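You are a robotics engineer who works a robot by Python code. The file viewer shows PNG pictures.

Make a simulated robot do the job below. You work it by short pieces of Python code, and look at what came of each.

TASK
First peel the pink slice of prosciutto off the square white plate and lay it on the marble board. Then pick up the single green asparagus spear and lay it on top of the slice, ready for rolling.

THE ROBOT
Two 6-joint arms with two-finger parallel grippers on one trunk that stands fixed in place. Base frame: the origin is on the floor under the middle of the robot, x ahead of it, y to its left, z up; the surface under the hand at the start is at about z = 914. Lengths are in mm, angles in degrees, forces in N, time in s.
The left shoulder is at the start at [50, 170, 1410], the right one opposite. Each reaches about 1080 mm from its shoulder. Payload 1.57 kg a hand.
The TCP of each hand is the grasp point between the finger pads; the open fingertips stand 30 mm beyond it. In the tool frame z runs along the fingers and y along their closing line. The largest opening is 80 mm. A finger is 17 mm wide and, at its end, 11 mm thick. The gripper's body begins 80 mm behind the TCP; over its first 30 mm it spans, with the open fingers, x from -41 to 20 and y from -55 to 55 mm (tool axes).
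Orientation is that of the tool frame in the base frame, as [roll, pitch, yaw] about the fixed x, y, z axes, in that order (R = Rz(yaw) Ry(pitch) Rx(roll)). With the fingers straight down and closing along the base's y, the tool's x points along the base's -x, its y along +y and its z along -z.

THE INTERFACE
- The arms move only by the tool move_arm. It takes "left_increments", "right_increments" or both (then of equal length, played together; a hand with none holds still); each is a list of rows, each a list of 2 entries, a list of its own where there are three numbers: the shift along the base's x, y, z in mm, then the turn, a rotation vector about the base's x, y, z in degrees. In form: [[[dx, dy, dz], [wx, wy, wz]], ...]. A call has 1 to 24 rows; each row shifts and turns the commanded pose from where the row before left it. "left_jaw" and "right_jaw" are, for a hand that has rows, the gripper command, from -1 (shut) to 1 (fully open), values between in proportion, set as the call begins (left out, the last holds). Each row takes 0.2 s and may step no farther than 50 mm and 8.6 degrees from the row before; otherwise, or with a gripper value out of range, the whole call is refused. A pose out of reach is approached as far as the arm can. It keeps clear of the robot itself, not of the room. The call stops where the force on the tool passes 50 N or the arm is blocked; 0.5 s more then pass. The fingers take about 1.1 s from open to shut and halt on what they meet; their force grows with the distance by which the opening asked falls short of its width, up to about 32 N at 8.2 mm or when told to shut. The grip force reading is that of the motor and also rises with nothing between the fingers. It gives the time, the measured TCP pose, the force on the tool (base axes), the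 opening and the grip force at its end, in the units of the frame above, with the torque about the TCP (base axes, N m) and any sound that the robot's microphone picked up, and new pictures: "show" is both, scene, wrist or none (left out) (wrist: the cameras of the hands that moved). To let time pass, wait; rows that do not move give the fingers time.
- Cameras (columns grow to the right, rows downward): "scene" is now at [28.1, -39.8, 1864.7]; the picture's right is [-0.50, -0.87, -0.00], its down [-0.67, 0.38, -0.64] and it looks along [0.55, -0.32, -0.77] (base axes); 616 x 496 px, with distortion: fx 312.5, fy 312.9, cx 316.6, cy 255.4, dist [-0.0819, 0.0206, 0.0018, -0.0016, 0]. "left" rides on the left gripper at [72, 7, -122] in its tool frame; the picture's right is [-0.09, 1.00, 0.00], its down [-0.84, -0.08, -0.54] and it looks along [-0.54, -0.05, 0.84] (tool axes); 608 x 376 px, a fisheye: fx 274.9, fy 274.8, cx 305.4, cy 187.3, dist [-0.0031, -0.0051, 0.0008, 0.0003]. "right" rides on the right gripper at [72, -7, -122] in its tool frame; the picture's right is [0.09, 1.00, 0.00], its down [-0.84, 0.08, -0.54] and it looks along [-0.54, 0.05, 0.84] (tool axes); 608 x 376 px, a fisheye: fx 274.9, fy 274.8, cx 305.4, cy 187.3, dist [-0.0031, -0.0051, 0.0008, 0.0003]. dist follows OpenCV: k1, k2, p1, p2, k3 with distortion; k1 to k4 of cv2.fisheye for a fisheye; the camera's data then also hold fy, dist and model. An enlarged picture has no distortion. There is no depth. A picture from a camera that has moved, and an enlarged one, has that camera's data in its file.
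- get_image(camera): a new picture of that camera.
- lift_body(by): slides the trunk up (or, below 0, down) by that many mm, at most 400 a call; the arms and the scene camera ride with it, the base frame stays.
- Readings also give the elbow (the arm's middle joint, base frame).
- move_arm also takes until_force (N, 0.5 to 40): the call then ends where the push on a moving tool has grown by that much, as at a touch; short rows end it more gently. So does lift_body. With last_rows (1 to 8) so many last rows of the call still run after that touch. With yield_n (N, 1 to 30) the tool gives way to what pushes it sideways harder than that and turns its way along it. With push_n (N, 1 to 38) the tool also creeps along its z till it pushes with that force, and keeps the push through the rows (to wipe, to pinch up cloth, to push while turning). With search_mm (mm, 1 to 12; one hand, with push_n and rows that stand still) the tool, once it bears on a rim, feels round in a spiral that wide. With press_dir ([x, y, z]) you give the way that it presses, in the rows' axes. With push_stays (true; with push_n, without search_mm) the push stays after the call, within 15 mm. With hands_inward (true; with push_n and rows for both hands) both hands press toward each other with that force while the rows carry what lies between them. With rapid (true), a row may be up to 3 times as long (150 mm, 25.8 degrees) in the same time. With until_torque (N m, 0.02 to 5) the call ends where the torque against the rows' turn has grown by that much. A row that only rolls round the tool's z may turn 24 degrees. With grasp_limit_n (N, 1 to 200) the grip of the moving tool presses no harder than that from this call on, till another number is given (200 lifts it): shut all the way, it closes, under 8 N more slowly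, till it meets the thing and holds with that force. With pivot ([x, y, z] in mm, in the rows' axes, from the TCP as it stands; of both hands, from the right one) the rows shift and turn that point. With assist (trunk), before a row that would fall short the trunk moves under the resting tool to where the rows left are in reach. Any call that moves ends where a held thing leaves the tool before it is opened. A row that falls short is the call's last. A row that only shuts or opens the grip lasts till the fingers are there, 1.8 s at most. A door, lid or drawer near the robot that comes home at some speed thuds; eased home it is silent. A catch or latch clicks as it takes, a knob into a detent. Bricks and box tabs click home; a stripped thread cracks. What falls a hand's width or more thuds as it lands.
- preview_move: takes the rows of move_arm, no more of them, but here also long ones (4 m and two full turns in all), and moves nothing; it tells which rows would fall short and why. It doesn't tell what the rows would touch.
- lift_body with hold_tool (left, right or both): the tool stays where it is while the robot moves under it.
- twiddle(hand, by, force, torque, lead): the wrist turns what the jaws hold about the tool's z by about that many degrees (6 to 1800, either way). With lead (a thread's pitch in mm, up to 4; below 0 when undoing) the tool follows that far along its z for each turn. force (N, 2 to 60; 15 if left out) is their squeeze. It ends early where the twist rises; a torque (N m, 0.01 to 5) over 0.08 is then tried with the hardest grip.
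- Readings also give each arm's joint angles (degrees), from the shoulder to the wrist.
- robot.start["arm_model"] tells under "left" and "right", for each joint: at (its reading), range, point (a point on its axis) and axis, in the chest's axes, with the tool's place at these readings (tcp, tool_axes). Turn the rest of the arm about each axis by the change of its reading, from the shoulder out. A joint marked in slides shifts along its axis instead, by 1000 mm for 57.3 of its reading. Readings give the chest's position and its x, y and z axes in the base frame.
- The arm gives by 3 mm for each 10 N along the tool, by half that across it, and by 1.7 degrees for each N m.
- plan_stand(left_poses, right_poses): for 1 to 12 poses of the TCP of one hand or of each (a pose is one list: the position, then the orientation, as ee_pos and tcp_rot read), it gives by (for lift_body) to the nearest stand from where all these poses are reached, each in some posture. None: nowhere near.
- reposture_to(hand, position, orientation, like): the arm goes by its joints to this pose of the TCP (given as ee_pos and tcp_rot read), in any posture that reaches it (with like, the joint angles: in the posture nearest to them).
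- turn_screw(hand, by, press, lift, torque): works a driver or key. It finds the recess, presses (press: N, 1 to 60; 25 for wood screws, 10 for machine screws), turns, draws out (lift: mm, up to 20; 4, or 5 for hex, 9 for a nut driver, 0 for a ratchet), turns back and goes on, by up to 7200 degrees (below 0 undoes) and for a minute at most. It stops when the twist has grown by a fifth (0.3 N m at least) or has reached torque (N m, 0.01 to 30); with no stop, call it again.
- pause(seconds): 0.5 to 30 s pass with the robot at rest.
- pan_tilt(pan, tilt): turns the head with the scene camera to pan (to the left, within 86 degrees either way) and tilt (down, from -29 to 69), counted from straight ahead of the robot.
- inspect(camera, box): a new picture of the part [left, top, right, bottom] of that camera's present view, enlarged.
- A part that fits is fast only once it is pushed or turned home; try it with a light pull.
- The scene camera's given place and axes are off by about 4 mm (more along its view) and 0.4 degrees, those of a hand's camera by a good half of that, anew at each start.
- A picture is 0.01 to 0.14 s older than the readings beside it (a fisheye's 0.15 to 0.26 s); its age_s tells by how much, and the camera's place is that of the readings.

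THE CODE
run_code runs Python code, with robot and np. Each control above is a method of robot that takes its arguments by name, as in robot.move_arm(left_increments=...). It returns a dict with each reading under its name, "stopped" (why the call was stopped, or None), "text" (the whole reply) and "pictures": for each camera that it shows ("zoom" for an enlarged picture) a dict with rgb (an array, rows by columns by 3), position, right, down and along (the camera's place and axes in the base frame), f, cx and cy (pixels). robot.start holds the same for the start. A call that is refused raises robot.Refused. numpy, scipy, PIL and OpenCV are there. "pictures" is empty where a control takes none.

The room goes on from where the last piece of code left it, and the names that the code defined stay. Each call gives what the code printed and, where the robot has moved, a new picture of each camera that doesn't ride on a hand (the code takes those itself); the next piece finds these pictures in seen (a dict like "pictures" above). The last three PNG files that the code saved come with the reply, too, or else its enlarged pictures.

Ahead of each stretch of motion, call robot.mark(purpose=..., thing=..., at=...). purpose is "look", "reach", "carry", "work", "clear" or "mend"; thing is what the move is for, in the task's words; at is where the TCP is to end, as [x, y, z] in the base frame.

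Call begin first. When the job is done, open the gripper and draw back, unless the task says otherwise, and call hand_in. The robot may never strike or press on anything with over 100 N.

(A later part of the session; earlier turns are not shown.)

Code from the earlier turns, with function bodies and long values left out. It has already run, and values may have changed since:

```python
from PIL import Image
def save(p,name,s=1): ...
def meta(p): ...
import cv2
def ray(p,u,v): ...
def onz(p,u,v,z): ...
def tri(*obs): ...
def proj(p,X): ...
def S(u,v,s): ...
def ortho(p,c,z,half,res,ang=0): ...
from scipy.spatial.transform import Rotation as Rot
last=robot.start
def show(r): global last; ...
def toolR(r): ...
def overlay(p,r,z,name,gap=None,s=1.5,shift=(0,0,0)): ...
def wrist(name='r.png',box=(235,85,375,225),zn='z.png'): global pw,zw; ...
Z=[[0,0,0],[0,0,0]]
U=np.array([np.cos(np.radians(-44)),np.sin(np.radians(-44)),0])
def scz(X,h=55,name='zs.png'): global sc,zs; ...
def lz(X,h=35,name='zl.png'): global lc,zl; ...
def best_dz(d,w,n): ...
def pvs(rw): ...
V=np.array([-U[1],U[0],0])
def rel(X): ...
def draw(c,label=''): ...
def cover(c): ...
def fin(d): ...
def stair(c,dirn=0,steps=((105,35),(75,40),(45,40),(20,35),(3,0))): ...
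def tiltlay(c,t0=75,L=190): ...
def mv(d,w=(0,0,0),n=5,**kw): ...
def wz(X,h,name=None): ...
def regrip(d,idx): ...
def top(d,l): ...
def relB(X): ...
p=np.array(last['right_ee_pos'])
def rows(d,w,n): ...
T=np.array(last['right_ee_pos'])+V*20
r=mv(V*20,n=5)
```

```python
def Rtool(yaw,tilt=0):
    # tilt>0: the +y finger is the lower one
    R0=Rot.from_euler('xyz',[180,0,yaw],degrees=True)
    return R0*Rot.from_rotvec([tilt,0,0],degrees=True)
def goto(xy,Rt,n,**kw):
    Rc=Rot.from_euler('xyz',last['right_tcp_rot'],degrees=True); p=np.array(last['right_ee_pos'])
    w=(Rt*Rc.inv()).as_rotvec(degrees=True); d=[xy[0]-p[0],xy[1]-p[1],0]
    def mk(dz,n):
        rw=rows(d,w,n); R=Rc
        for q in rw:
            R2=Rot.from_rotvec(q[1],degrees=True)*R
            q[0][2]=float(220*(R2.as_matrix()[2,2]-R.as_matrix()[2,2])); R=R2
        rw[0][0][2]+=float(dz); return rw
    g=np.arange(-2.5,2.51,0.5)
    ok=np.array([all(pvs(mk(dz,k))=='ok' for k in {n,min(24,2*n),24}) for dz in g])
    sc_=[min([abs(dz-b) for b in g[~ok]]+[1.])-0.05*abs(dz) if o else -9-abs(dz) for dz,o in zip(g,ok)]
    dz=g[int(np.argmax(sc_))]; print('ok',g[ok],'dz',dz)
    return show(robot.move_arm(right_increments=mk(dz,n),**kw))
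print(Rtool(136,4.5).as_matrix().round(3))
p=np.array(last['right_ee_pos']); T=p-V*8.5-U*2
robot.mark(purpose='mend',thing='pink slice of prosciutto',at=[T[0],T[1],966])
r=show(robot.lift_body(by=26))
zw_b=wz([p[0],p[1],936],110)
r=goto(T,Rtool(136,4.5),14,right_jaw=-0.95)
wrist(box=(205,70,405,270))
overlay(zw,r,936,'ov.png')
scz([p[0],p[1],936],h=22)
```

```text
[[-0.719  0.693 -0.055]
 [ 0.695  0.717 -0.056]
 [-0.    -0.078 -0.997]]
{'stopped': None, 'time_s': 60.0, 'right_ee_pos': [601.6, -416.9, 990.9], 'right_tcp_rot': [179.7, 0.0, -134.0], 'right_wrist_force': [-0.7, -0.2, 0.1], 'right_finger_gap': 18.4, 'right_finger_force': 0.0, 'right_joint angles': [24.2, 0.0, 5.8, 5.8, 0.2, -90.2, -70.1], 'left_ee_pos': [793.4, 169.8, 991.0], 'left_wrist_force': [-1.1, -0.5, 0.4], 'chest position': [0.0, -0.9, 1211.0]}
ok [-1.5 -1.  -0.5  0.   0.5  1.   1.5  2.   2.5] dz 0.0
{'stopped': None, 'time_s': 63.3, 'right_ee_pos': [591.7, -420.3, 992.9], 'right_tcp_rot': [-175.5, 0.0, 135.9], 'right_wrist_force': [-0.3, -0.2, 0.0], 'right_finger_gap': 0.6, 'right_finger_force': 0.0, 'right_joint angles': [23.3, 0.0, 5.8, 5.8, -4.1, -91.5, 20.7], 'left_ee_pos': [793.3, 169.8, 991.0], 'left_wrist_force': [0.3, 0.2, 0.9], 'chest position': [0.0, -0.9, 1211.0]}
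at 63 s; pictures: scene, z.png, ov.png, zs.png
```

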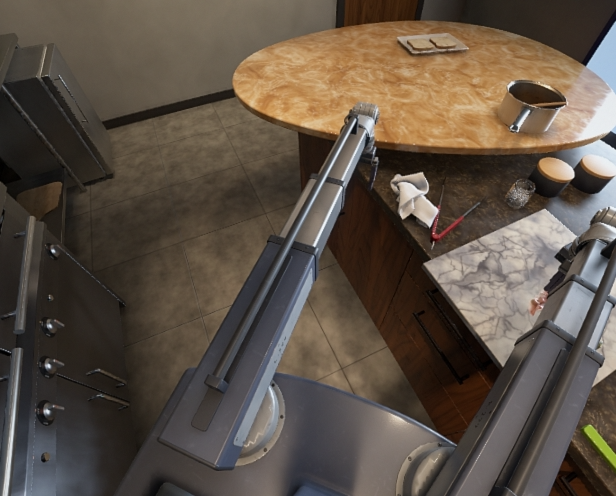

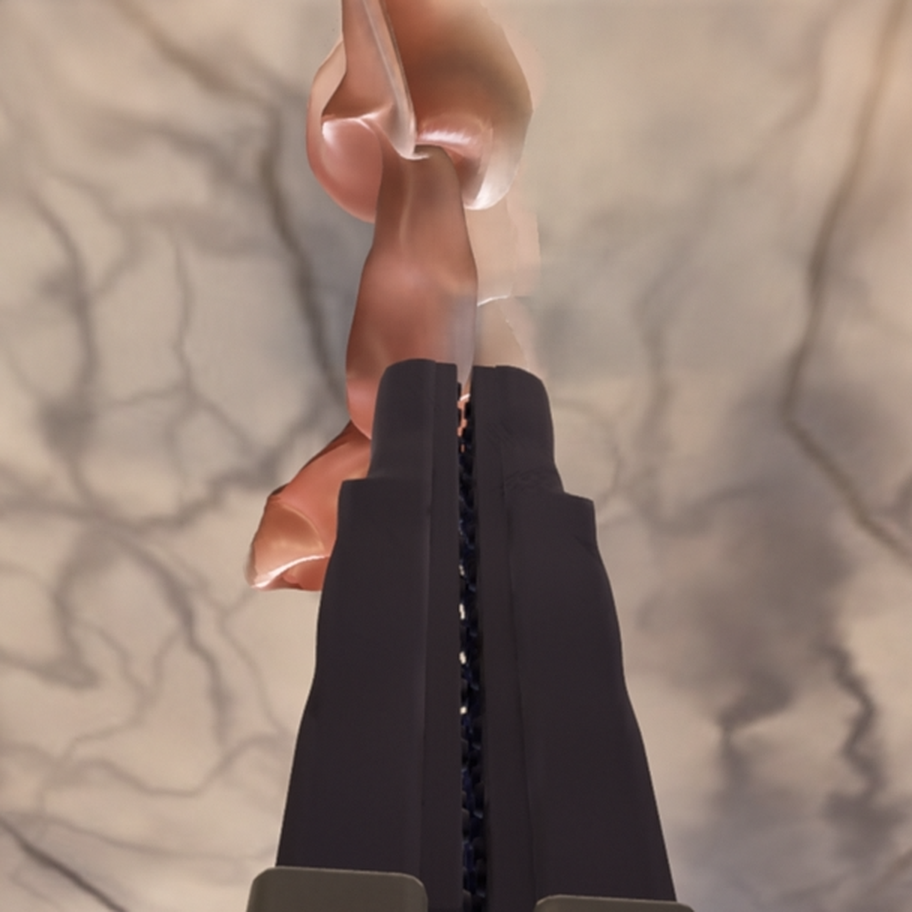

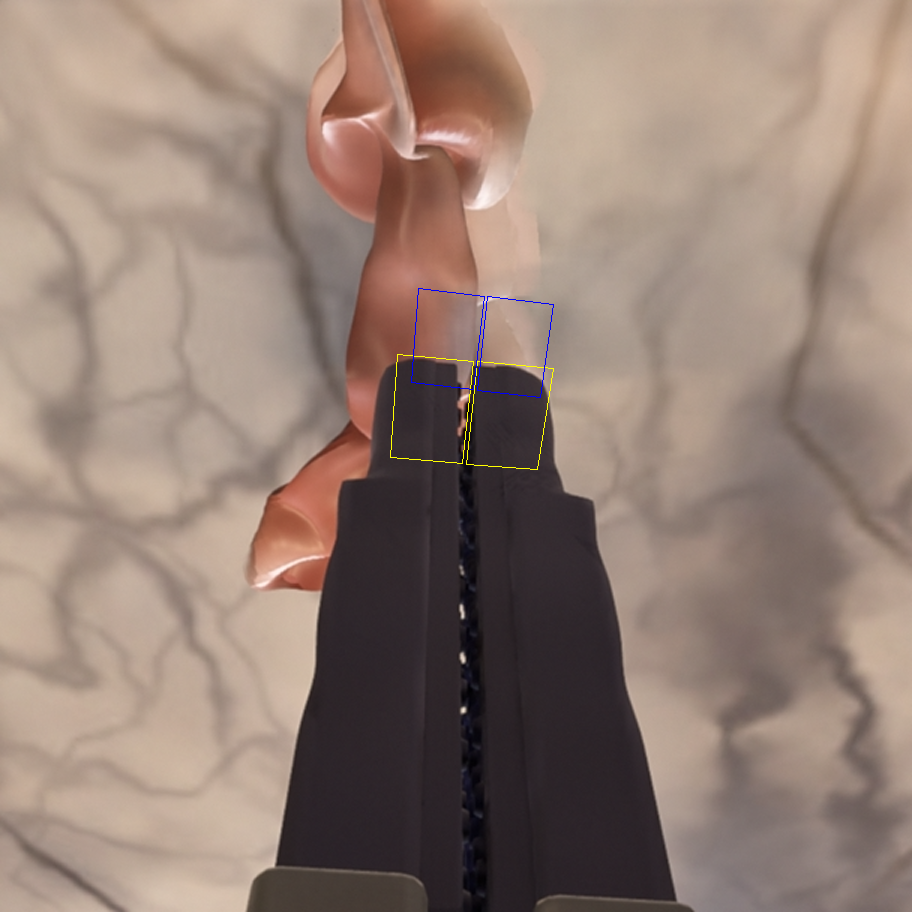

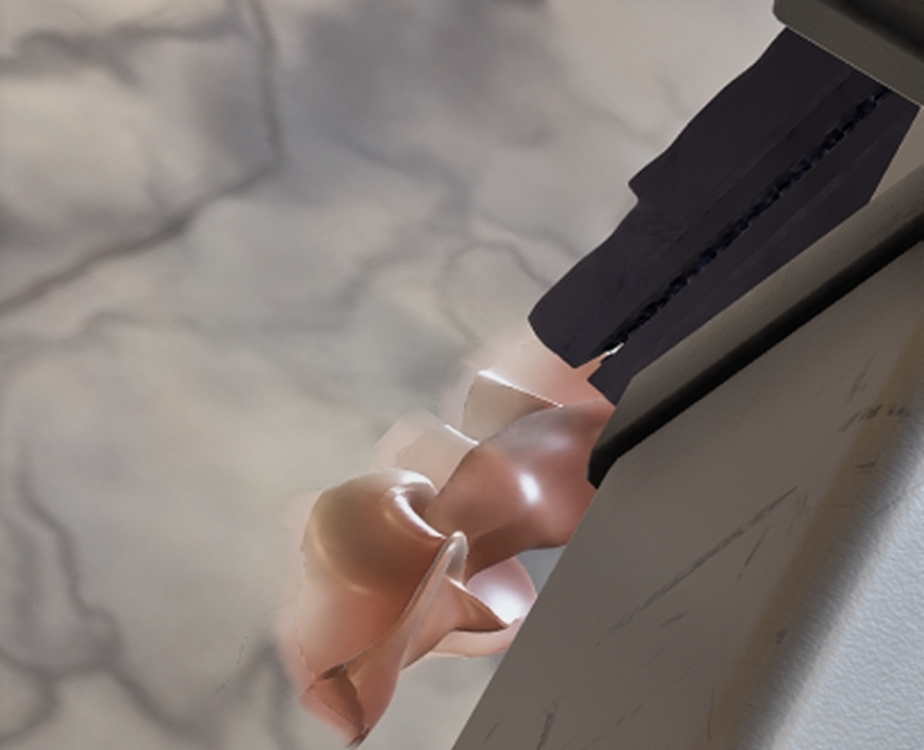

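```python
r=show(robot.lift_body(by=-29,until_force=1.5))
wrist(box=(195,20,415,260),zn='z_a.png')
p=np.array(last['right_ee_pos'])
if r['right_wrist_force'][2]>2.5:
    T=p+V*11
    robot.mark(purpose='mend',thing='pink slice of prosciutto',at=T.tolist())
    r=goto(T,Rtool(136,3.2),4,right_jaw=22/40-1)
    wrist(box=(195,20,415,260))
```

```text
{'stopped': 'the force on the tool changed by as much as was asked; the commanded pose is now the measured one', 'time_s': 65.7, 'right_ee_pos': [590.4, -419.9, 967.4], 'right_tcp_rot': [-175.7, 0.0, 136.0], 'right_wrist_force': [-0.8, -0.3, 4.2], 'right_finger_gap': 0.5, 'right_finger_force': 0.1, 'right_joint angles': [23.3, 0.0, 5.8, 5.8, -4.0, -91.5, 20.6], 'left_ee_pos': [793.7, 170.9, 965.1], 'left_wrist_force': [-0.2, -0.2, -0.3], 'chest position': [-0.0, 0.2, 1184.9]}
ok [-2.  -1.5 -1.  -0.5  0.   0.5  1.   1.5  2.5] dz 0.0
{'stopped': None, 'time_s': 67.0, 'right_ee_pos': [598.1, -411.7, 965.2], 'right_tcp_rot': [-176.9, 0.0, 136.0], 'right_wrist_force': [-1.3, -2.2, 13.8], 'right_finger_gap': 21.1, 'right_finger_force': 0.0, 'right_joint angles': [22.7, 0.0, 5.8, 5.8, -2.9, -91.1, 21.2], 'left_ee_pos': [792.6, 169.5, 966.2], 'left_wrist_force': [0.7, -0.5, 0.2], 'chest position': [-0.3, 0.2, 1186.3]}
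at 67 s; pictures: scene, z_a.png, r.png, z.png
```

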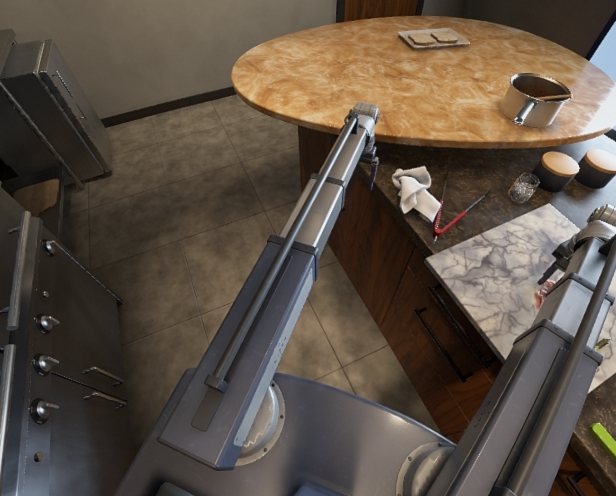

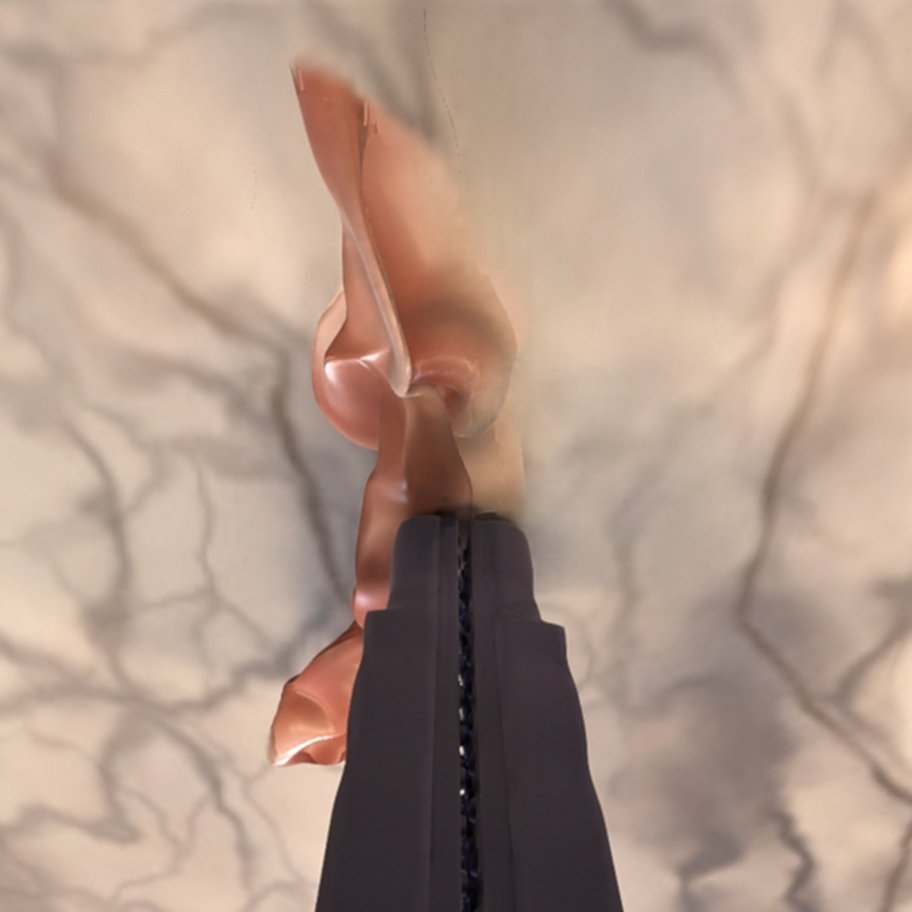

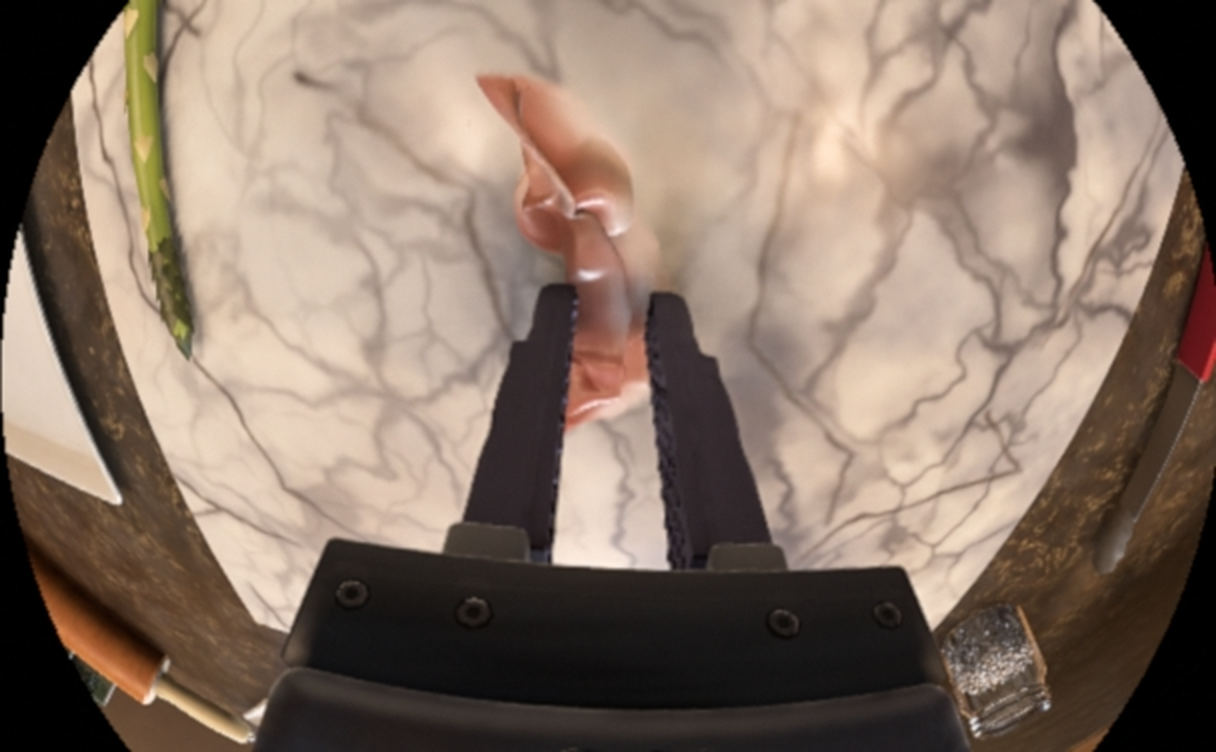

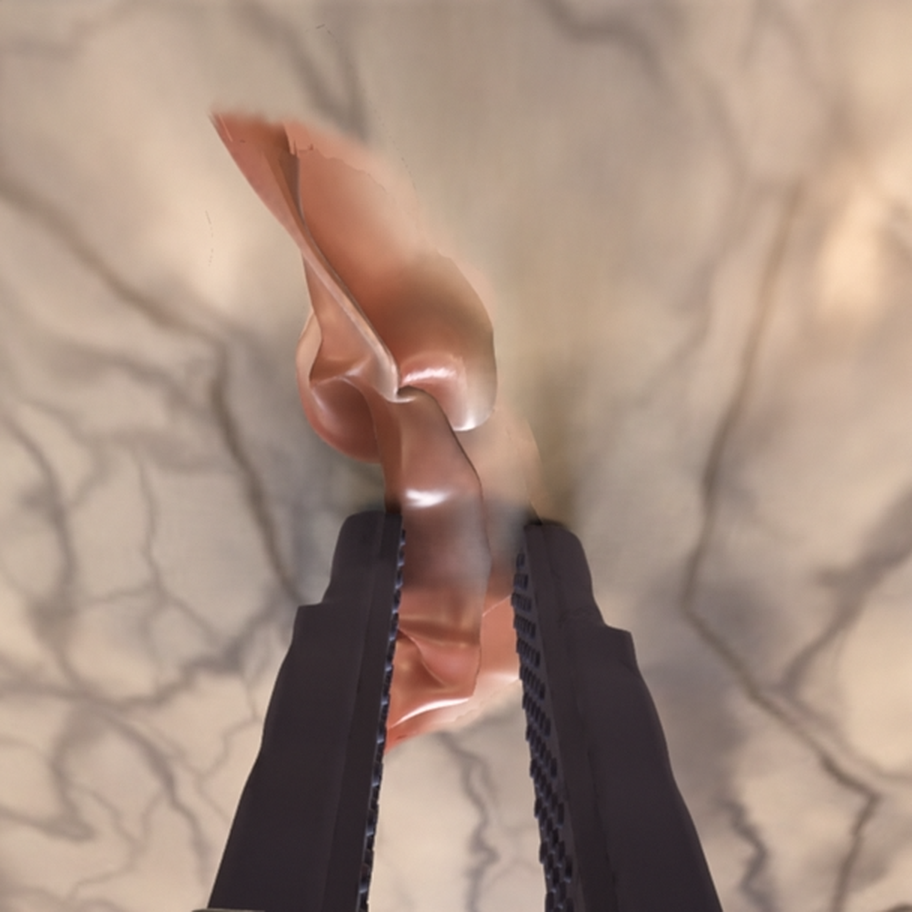

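```python
robot.mark(purpose='mend',thing='pink slice of prosciutto',at=(np.array(last['right_ee_pos'])+[0,0,28]).tolist())
r=show(robot.lift_body(by=30))
wrist(box=(185,10,425,250))
C=np.array([580,-410,936.])
def grid(o,half,res,step=20):
    o=o.copy(); n=o.shape[0]
    for k in np.arange(-(half//step)*step,half+1,step):
        q=int(n/2+k/res)
        for k2 in np.arange(-(half//step)*step,half+1,step):
            cv2.circle(o,(q,int(n/2+k2/res)),1,(0,0,255),-1)
        cv2.putText(o,f'{-k:.0f}',(q-8,12),0,.4,(0,0,200)); cv2.putText(o,f'{-k:.0f}',(2,q+4),0,.4,(0,0,200))
    return o
scz(C,h=30)
Image.fromarray(np.hstack([grid(ortho(q,C,937,100,0.25),100,.25) for q in (zw,zs)])).save('o.png')
def rv(Rc,Rt): return (Rt*Rc.inv()).as_rotvec(degrees=True)
def cur(h): return np.array(last[h+'_ee_pos']),Rot.from_euler('xyz',last[h+'_tcp_rot'],degrees=True)
def path(h,xy,Rt,n,dz=0,via=None):
    p,Rc=cur(h); w=rv(Rc,Rt)
    k=np.array([q[0][0] for q in rows([1,0,0],[0,0,0],n)]); s=np.r_[0,np.cumsum(k)][:,None]
    a,b=p[:2],np.array(xy[:2],float); m=(a+b)/2 if via is None else np.array(via,float)
    P=(1-s)**2*a+2*s*(1-s)*m+s**2*b; rw=[]; R=Rc
    for i in range(n):
        R2=Rot.from_rotvec(w*k[i],degrees=True)*R
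        rw.append([[*(P[i+1]-P[i]).tolist(),float(220*(R2.as_matrix()[2,2]-R.as_matrix()[2,2]))],(w*k[i]).tolist()]); R=R2
    rw[0][0][2]+=float(dz); return rw
E=np.array([np.cos(np.radians(56)),np.sin(np.radians(56))]); M=np.array([600,-350.])
for sep,tl,tr in [(200,0,0),(160,0,0),(140,0,0),(120,0,0),(120,8,-8),(120,12,-12),(90,12,-12),(90,15,0),(90,20,0),(90,25,0),(90,30,0)]:
    t=robot.preview_move(left_increments=path('left',M+E*sep/2,Rtool(146,tl),20),right_increments=path('right',M-E*sep/2,Rtool(146,tr),20))['text']
    print(sep,tl,tr,t[:260])
```

```text
{'stopped': None, 'time_s': 67.8, 'right_ee_pos': [600.8, -410.9, 995.6], 'right_tcp_rot': [-176.7, -0.1, 136.0], 'right_wrist_force': [0.5, -0.1, 0.4], 'right_finger_gap': 21.5, 'right_finger_force': 0.1, 'right_joint angles': [22.6, 0.0, 5.9, 5.9, -3.0, -91.2, 21.4], 'left_ee_pos': [793.0, 169.8, 996.8], 'left_wrist_force': [0.3, -0.7, 0.4], 'chest position': [-0.1, -0.8, 1217.2]}
200 0 0 left hand would fall short: row 16 (row 16: the arm can't take that pose from this posture; short by 9.0 mm and 1.0 degrees; another posture of the arm reaches the last pose; with assist the robot looks for a place from which the rows are in reach)
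160 0 0 left hand would fall short: row 16 (row 16: the arm can't take that pose from this posture; short by 10.0 mm and 1.0 degrees; another posture of the arm reaches the last pose; with assist the robot looks for a place from which the rows are in reach)
140 0 0 left hand would fall short: row 16 (row 16: the arm can't take that pose from this posture; short by 10.0 mm and 1.0 degrees; another posture of the arm reaches the last pose; with assist the robot looks for a place from which the rows are in reach)
120 0 0 left hand would fall short: row 16 (row 16: the arm can't take that pose from this posture; short by 19.0 mm and 1.0 degrees; another posture of the arm reaches the last pose; with assist the robot looks for a place from which the rows are in reach)
120 8 -8 left hand would fall short: row 16 (row 16: the arm can't take that pose from this posture; short by 19.0 mm and 1.0 degrees; another posture of the arm reaches the last pose; with assist the robot looks for a place from which the rows are in reach)
120 12 -12 left hand would fall short: row 16 (row 16: the arm can't take that pose from this posture; short by 10.0 mm and 1.0 degrees; another posture of the arm reaches the last pose; with assist the robot looks for a place from which the rows are in reach)
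90 12 -12 left hand would fall short: row 16 (row 16: the arm can't take that pose from this posture; short by 10.0 mm and 1.0 degrees; another posture of the arm reaches the last pose; with assist the robot looks for a place from which the rows are in reach)
90 15 0 left hand would fall short: row 16 (row 16: the arm can't take that pose from this posture; short by 20.0 mm and 1.0 degrees; another posture of the arm reaches the last pose; with assist the robot looks for a place from which the rows are in reach)
90 20 0 left hand would fall short: row 16 (row 16: the arm can't take that pose from this posture; short by 10.0 mm and 1.0 degrees; another posture of the arm reaches the last pose; with assist the robot looks for a place from which the rows are in reach)
90 25 0 left hand would fall short: row 16 (row 16: the arm can't take that pose from this posture; short by 10.0 mm and 1.0 degrees; another posture of the arm reaches the last pose; with assist the robot looks for a place from which the rows are in reach)
90 30 0 left hand would fall short: row 16 (row 16: the arm can't take that pose from this posture; short by 10.0 mm and 1.0 degrees; another posture of the arm reaches the last pose; with assist the robot looks for a place from which the rows are in reach)
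at 68 s; pictures: scene, z.png, zs.png, o.png
```

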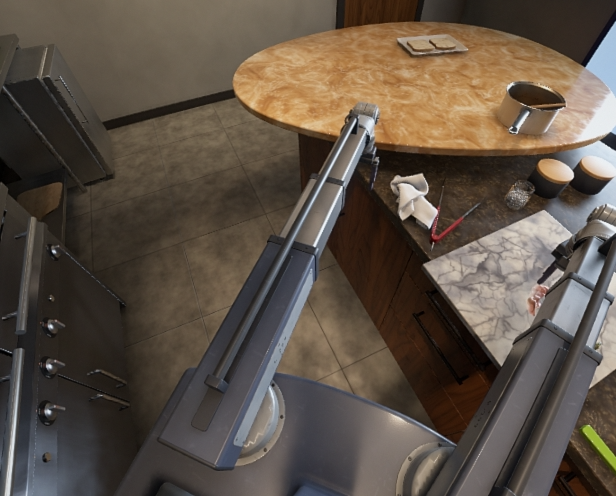

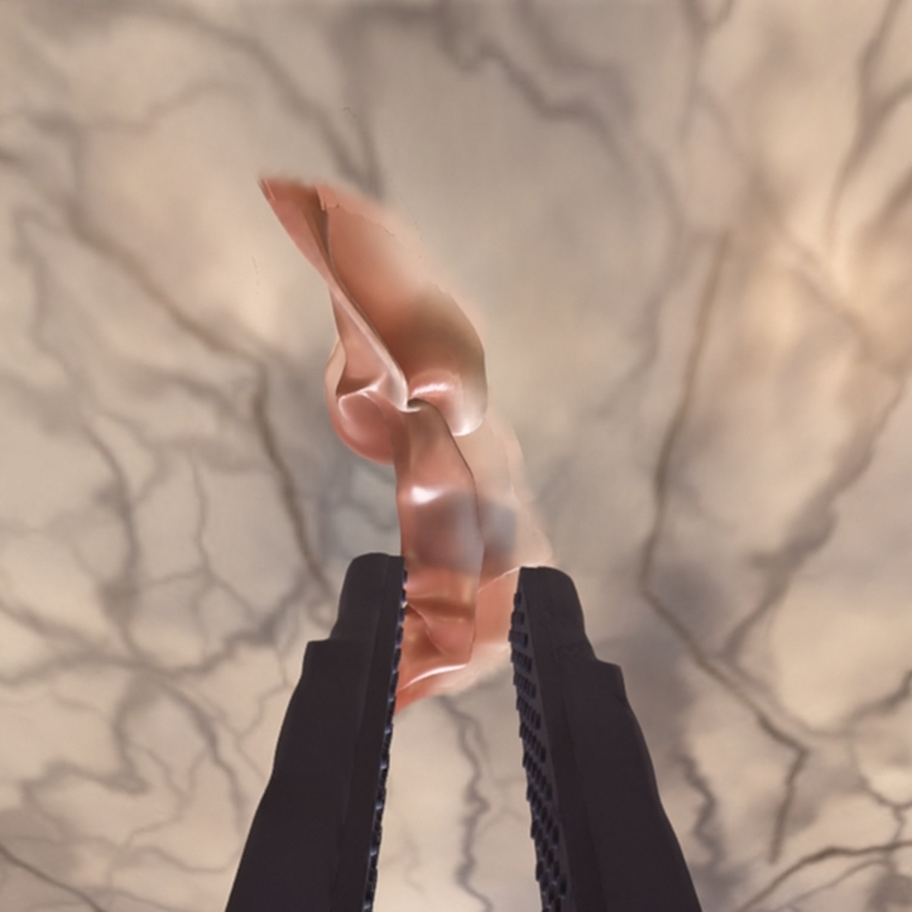

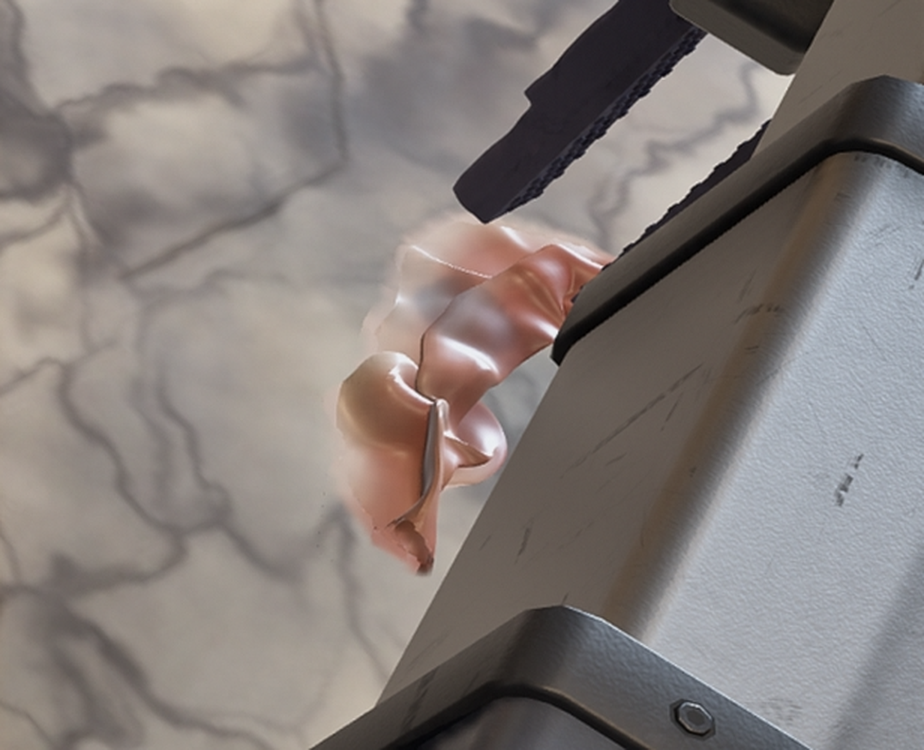

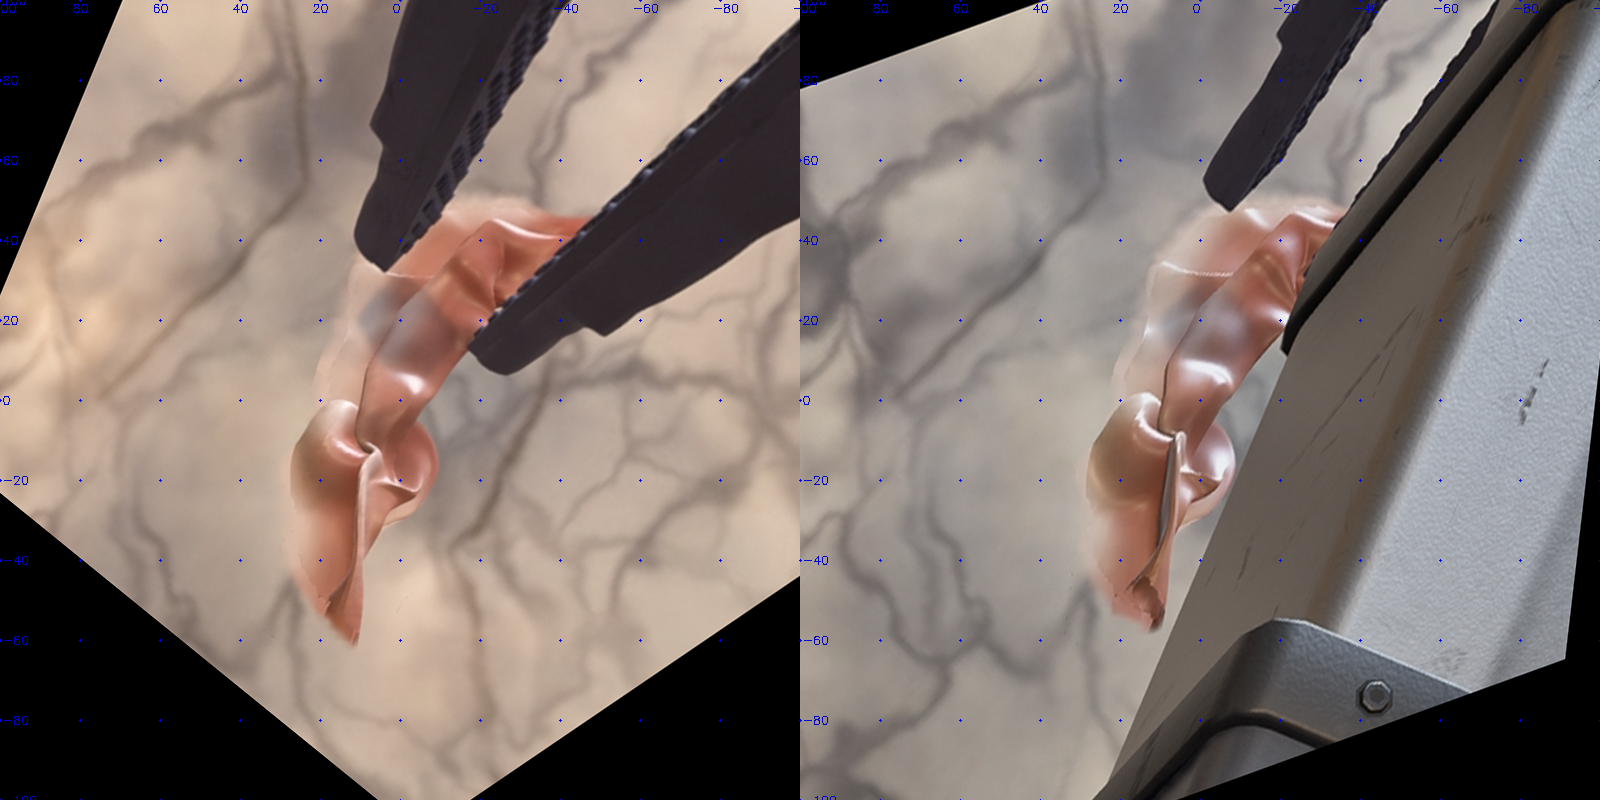

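```python
def pv2(L=None,R=None):
    kw={}
    if L is not None: kw['left_increments']=L
    if R is not None: kw['right_increments']=R
    t=robot.preview_move(**kw)['text']
    return 'ok' if 'every' in t else t
for dz in (-1.5,-1,-.5,0,.5,1,1.5):
    print(dz,pv2(path('left',M+E*100,Rtool(146,0),20,dz),path('right',M-E*100,Rtool(146,0),20))[:200])
for sep,tl,tr in [(160,0,0),(140,0,0),(120,0,0),(120,8,-8),(120,12,-12),(90,12,-12),(90,15,0),(90,20,0),(90,25,0),(90,30,0)]:
    res=[pv2(path('left',M+E*sep/2,Rtool(146,-tl),20,dz),path('right',M-E*sep/2,Rtool(146,-tr),20)) for dz in (-.5,.5)]
    res2=[pv2(path('left',M+E*sep/2,Rtool(146,tl),20,dz),path('right',M-E*sep/2,Rtool(146,tr),20)) for dz in (-.5,.5)]
    print(sep,tl,tr,[t[:140] for t in res2])
```

```text
-1.5 left hand would fall short: row 5, 14 (row 5: the arm can't take that pose from this posture; short by 10.0 mm and 1.0 degrees; no clear posture reaches the last pose from here; with assist the robot 
-1 ok
-0.5 ok
0 left hand would fall short: row 16 (row 16: the arm can't take that pose from this posture; short by 9.0 mm and 1.0 degrees; another posture of the arm reaches the last pose; with assist the robot loo
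0.5 left hand would fall short: row 16 (row 16: the arm can't take that pose from this posture; short by 18.0 mm and 1.0 degrees; another posture of the arm reaches the last pose; with assist the robot lo
1 left hand would fall short: row 14 (row 14: the arm can't take that pose from this posture; short by 9.0 mm and 1.0 degrees; another posture of the arm reaches the last pose; with assist the robot loo
1.5 left hand would fall short: row 14 (row 14: the arm can't take that pose from this posture; short by 25.0 mm and 2.0 degrees; another posture of the arm reaches the last pose; with assist the robot lo
160 0 0 ['ok', "left hand would fall short: row 16 (row 16: the arm can't take that pose from this posture; short by 19.0 mm and 1.0 degrees; another postur"]
140 0 0 ['ok', "left hand would fall short: row 16 (row 16: the arm can't take that pose from this posture; short by 28.0 mm and 2.0 degrees; another postur"]
120 0 0 ['ok', "left hand would fall short: row 16 (row 16: the arm can't take that pose from this posture; short by 29.0 mm and 2.0 degrees; another postur"]
120 8 -8 ['ok', "left hand would fall short: row 16 (row 16: the arm can't take that pose from this posture; short by 29.0 mm and 2.0 degrees; another postur"]
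120 12 -12 ['ok', "left hand would fall short: row 16 (row 16: the arm can't take that pose from this posture; short by 19.0 mm and 1.0 degrees; another postur"]
90 12 -12 ['ok', "left hand would fall short: row 16 (row 16: the arm can't take that pose from this posture; short by 29.0 mm and 2.0 degrees; another postur"]
90 15 0 ["left hand would fall short: row 16 (row 16: the arm can't take that pose from this posture; short by 10.0 mm and 1.0 degrees; another postur", "left hand would fall short: row 14 (row 14: the arm can't take that pose from this posture; short by 10.0 mm and 1.0 degrees; another postur"]
90 20 0 ['ok', "left hand would fall short: row 16 (row 16: the arm can't take that pose from this posture; short by 20.0 mm and 1.0 degrees; another postur"]
90 25 0 ['ok', "left hand would fall short: row 16 (row 16: the arm can't take that pose from this posture; short by 30.0 mm and 2.0 degrees; another postur"]
90 30 0 ['ok', "left hand would fall short: row 16 (row 16: the arm can't take that pose from this posture; short by 30.0 mm and 2.0 degrees; another postur"]
at 68 s; pictures: scene
```

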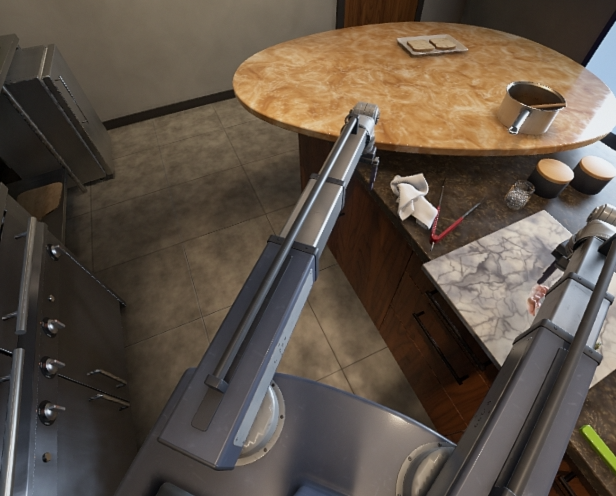

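```python
print(pv2(path('left',M,Rtool(146,0),20,-.5),path('right',M,Rtool(146,0),20))[:300])
pR,RR=cur('right')
for uv,zt in [((330,540),-80),((903,568),-80),((285,660),-110),((945,672),-110)]:
    o,d=ray(pw,*S(*uv,2)); o=RR.inv().apply(o-pR); d=RR.inv().apply(d)
    print(uv,(o+d*(zt-o[2])/d[2]).round(1),(o+d*(20-o[0])/d[0]).round(1))
pL,RL=cur('left')
scz(pL+[0,0,150],h=50,name='zs.png'); zL=zs
for X in (pL+[0,0,220],pL+[0,50,220],pL+[0,-50,220],pL+[-100,50,220],pL+[-100,-50,220]): print((proj(zL,X)[0]*1.5).round())
q=robot.get_image(camera='left')['pictures']['left']; save(q,'l.png',1.5)
save(pw,'r.png',2)
```

```text
left hand would fall short: row 16, 18 (row 16: the arm can't take that pose from this posture; short by 11.0 mm and 1.0 degrees; no clear posture reaches the last pose from here; with assist the robot looks for a place from which the rows are in reach)
(330, 540) [ 18.8 -39.3 -80. ] [ 20.  -38.6 -80.9]
(903, 568) [ 19.1  38.1 -80. ] [ 20.   37.4 -80.7]
(285, 660) [  47.2  -22.9 -110. ] [ 20.  -38.1 -98.8]
(945, 672) [  48.4   13.4 -110. ] [ 20.   37.4 -97.7]
[481. 220.]
[349. 195.]
[616. 247.]
[265. 345.]
[548. 404.]
at 68 s; pictures: scene, zs.png, l.png, r.png
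```

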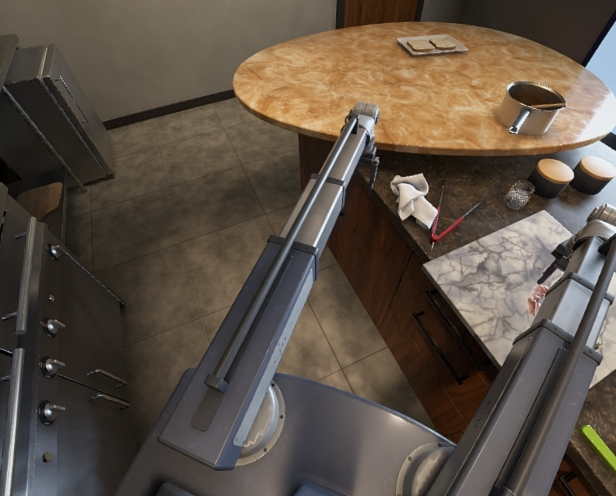

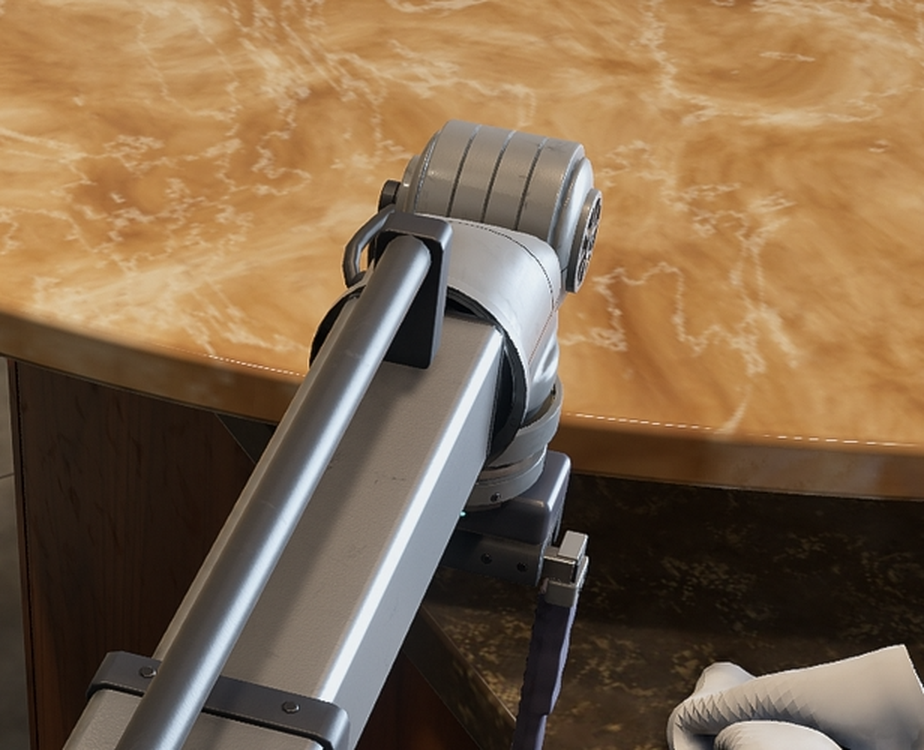

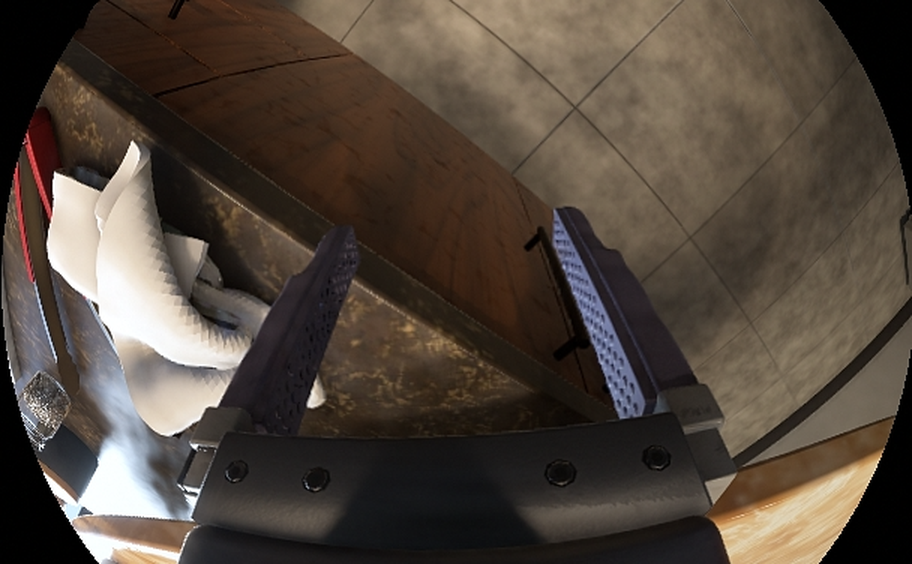

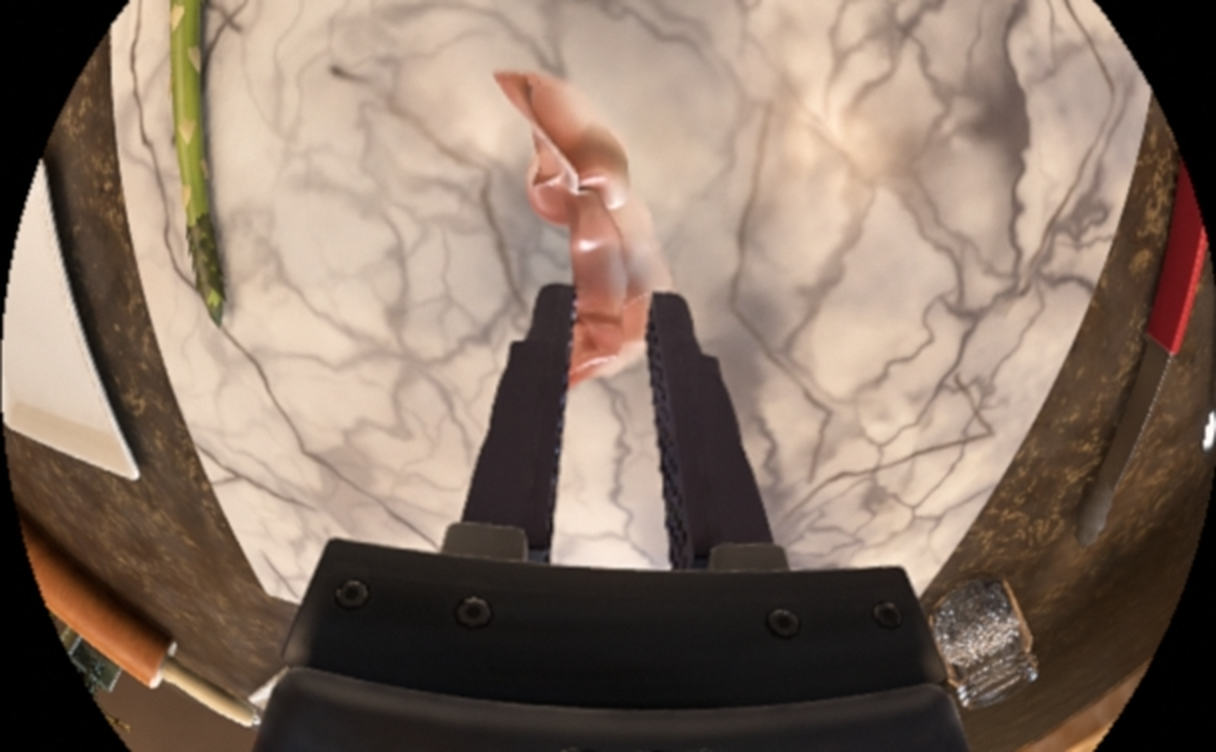

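```python
from scipy.spatial import cKDTree
def boxpts(a,b,st=7):
    g=[np.linspace(a[i],b[i],max(2,int((b[i]-a[i])/st)+1)) for i in range(3)]
    P=np.stack(np.meshgrid(*g),-1).reshape(-1,3); return P[(np.isclose(P,a)|np.isclose(P,b)).any(1)]
def cyl(r,z0,z1): return np.array([[r*np.cos(a),r*np.sin(a),z] for a in np.linspace(0,2*np.pi,30) for z in np.arange(z0,z1,8)])
TOOL=np.vstack([boxpts([-41,-40,-135],[22,40,-80]),boxpts([-9,-22,-80],[9,22,30]),boxpts([20,-30,-160],[100,30,-105]),cyl(40,-220,-130)])
SH={'left':np.array([50,170.]),'right':np.array([50,-170.])}
def cloud(h,p,R):
    w=p+R.apply([0,0,-220]); d=w[:2]-SH[h]; A=Rot.from_euler('z',np.arctan2(d[1],d[0]))
    return np.vstack([R.apply(TOOL)+p,A.apply(boxpts([-330,-43,-40],[35,43,40],10))+w])
def poses(h,rw):
    p,R=cur(h); out=[]
    for q in rw: p=p+q[0]; R=Rot.from_rotvec(q[1],degrees=True)*R; out.append((p,R))
    return out
def clear(L,R_):
    n=len(L or R_); L=L or [Z]*n; R_=R_ or [Z]*n
    return [int(cKDTree(cloud('left',*a)).query(cloud('right',*b))[0].min()) for a,b in zip(poses('left',L),poses('right',R_))]
def show(r):
    global last; last=r
    print('t',r['time_s'],r['stopped'])
    for h in ('left','right'): print(' ',h,[r[h+k] for k in ('_ee_pos','_tcp_rot','_wrist_force','_finger_gap','_finger_force','_joint angles')])
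    for l in r['text'].split('\n'):
        if 'sound' in l.lower() or 'short' in l.lower(): print('!!',l)
    return r
def plan2(L=None,R=None,n=8):
    g=np.arange(-2,2.01,0.5); out={}; spec={'left':L,'right':R}
    mk=lambda h,k,dz: None if spec[h] is None else path(h,spec[h][0],spec[h][1],k,dz,spec[h][2] if len(spec[h])>2 else None)
    for h in spec:
        if spec[h] is None: continue
        ok=np.array([all(h+' hand' not in pv2(mk('left',k,dz if h=='left' else 0),mk('right',k,dz if h=='right' else 0)) for k in {n,min(24,2*n),23}) for dz in g])
        s_=[min([abs(dz-b) for b in g[~ok]]+[1.])-0.05*abs(dz) if o else -9-abs(dz) for dz,o in zip(g,ok)]
        dz=g[int(np.argmax(s_))]; print(h,'ok',g[ok],'dz',dz); out[h+'_increments']=mk(h,n,dz)
    c=clear(out.get('left_increments'),out.get('right_increments')); print('clearance',c)
    return out,min(c)
F=np.array([626,-424.])
kw,c=plan2((F,Rtool(15),[520,-50]),([520,-478],Rtool(170,-18)),24)
if c>15:
    robot.mark(purpose='mend',thing='pink slice of prosciutto',at=[F[0],F[1],966])
    r=show(robot.move_arm(**kw,left_jaw=19/40-1))
def hz(h,X,hh,name=None):
    pw_=robot.get_image(camera=h)['pictures'][h]; u,v=proj(pw_,X)[0]
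    q=robot.inspect(camera=h,box=[max(0,int(u-hh)),max(0,int(v-hh)),min(608,int(u+hh)),min(376,int(v+hh))])['pictures']['zoom']
    if name: save(q,name,1.5)
    return q
ql=hz('left',[610,-425,936],90,'ql.png'); qr=hz('right',[590,-425,936],110,'qr.png')
Image.fromarray(np.hstack([grid(ortho(q,C,937,100,0.25),100,.25) for q in (ql,qr)])).save('o.png')
```

```text
left ok [-1.] dz -1.0
right ok [-1.5 -1.  -0.5  0.   0.5  1. ] dz 0.0
clearance [386, 377, 362, 349, 338, 328, 317, 306, 293, 280, 266, 251, 237, 222, 207, 188, 160, 133, 106, 79, 53, 35, 32, 32]
t 70.9 None
  left [[634.1, -35.6, 996.0], [180.0, -0.1, 112.8], [0.9, -0.5, -0.3], 18.8, 0.0, [-19.3, 0.0, 5.5, 7.0, 0.1, -90.1, -47.9]]
  right [[564.5, -441.2, 997.7], [173.8, -1.3, 151.2], [0.8, 0.3, -0.5], 21.5, 0.0, [30.1, 0.0, 5.3, 5.3, 6.2, -91.5, -1.3]]
!! left hand out of reach, approached as far as the arm can: row 11 (row 11: the arm can't take that pose from this posture; short by 30.0 mm and 8.0 degrees)
at 71 s; pictures: scene, ql.png, qr.png, o.png
```

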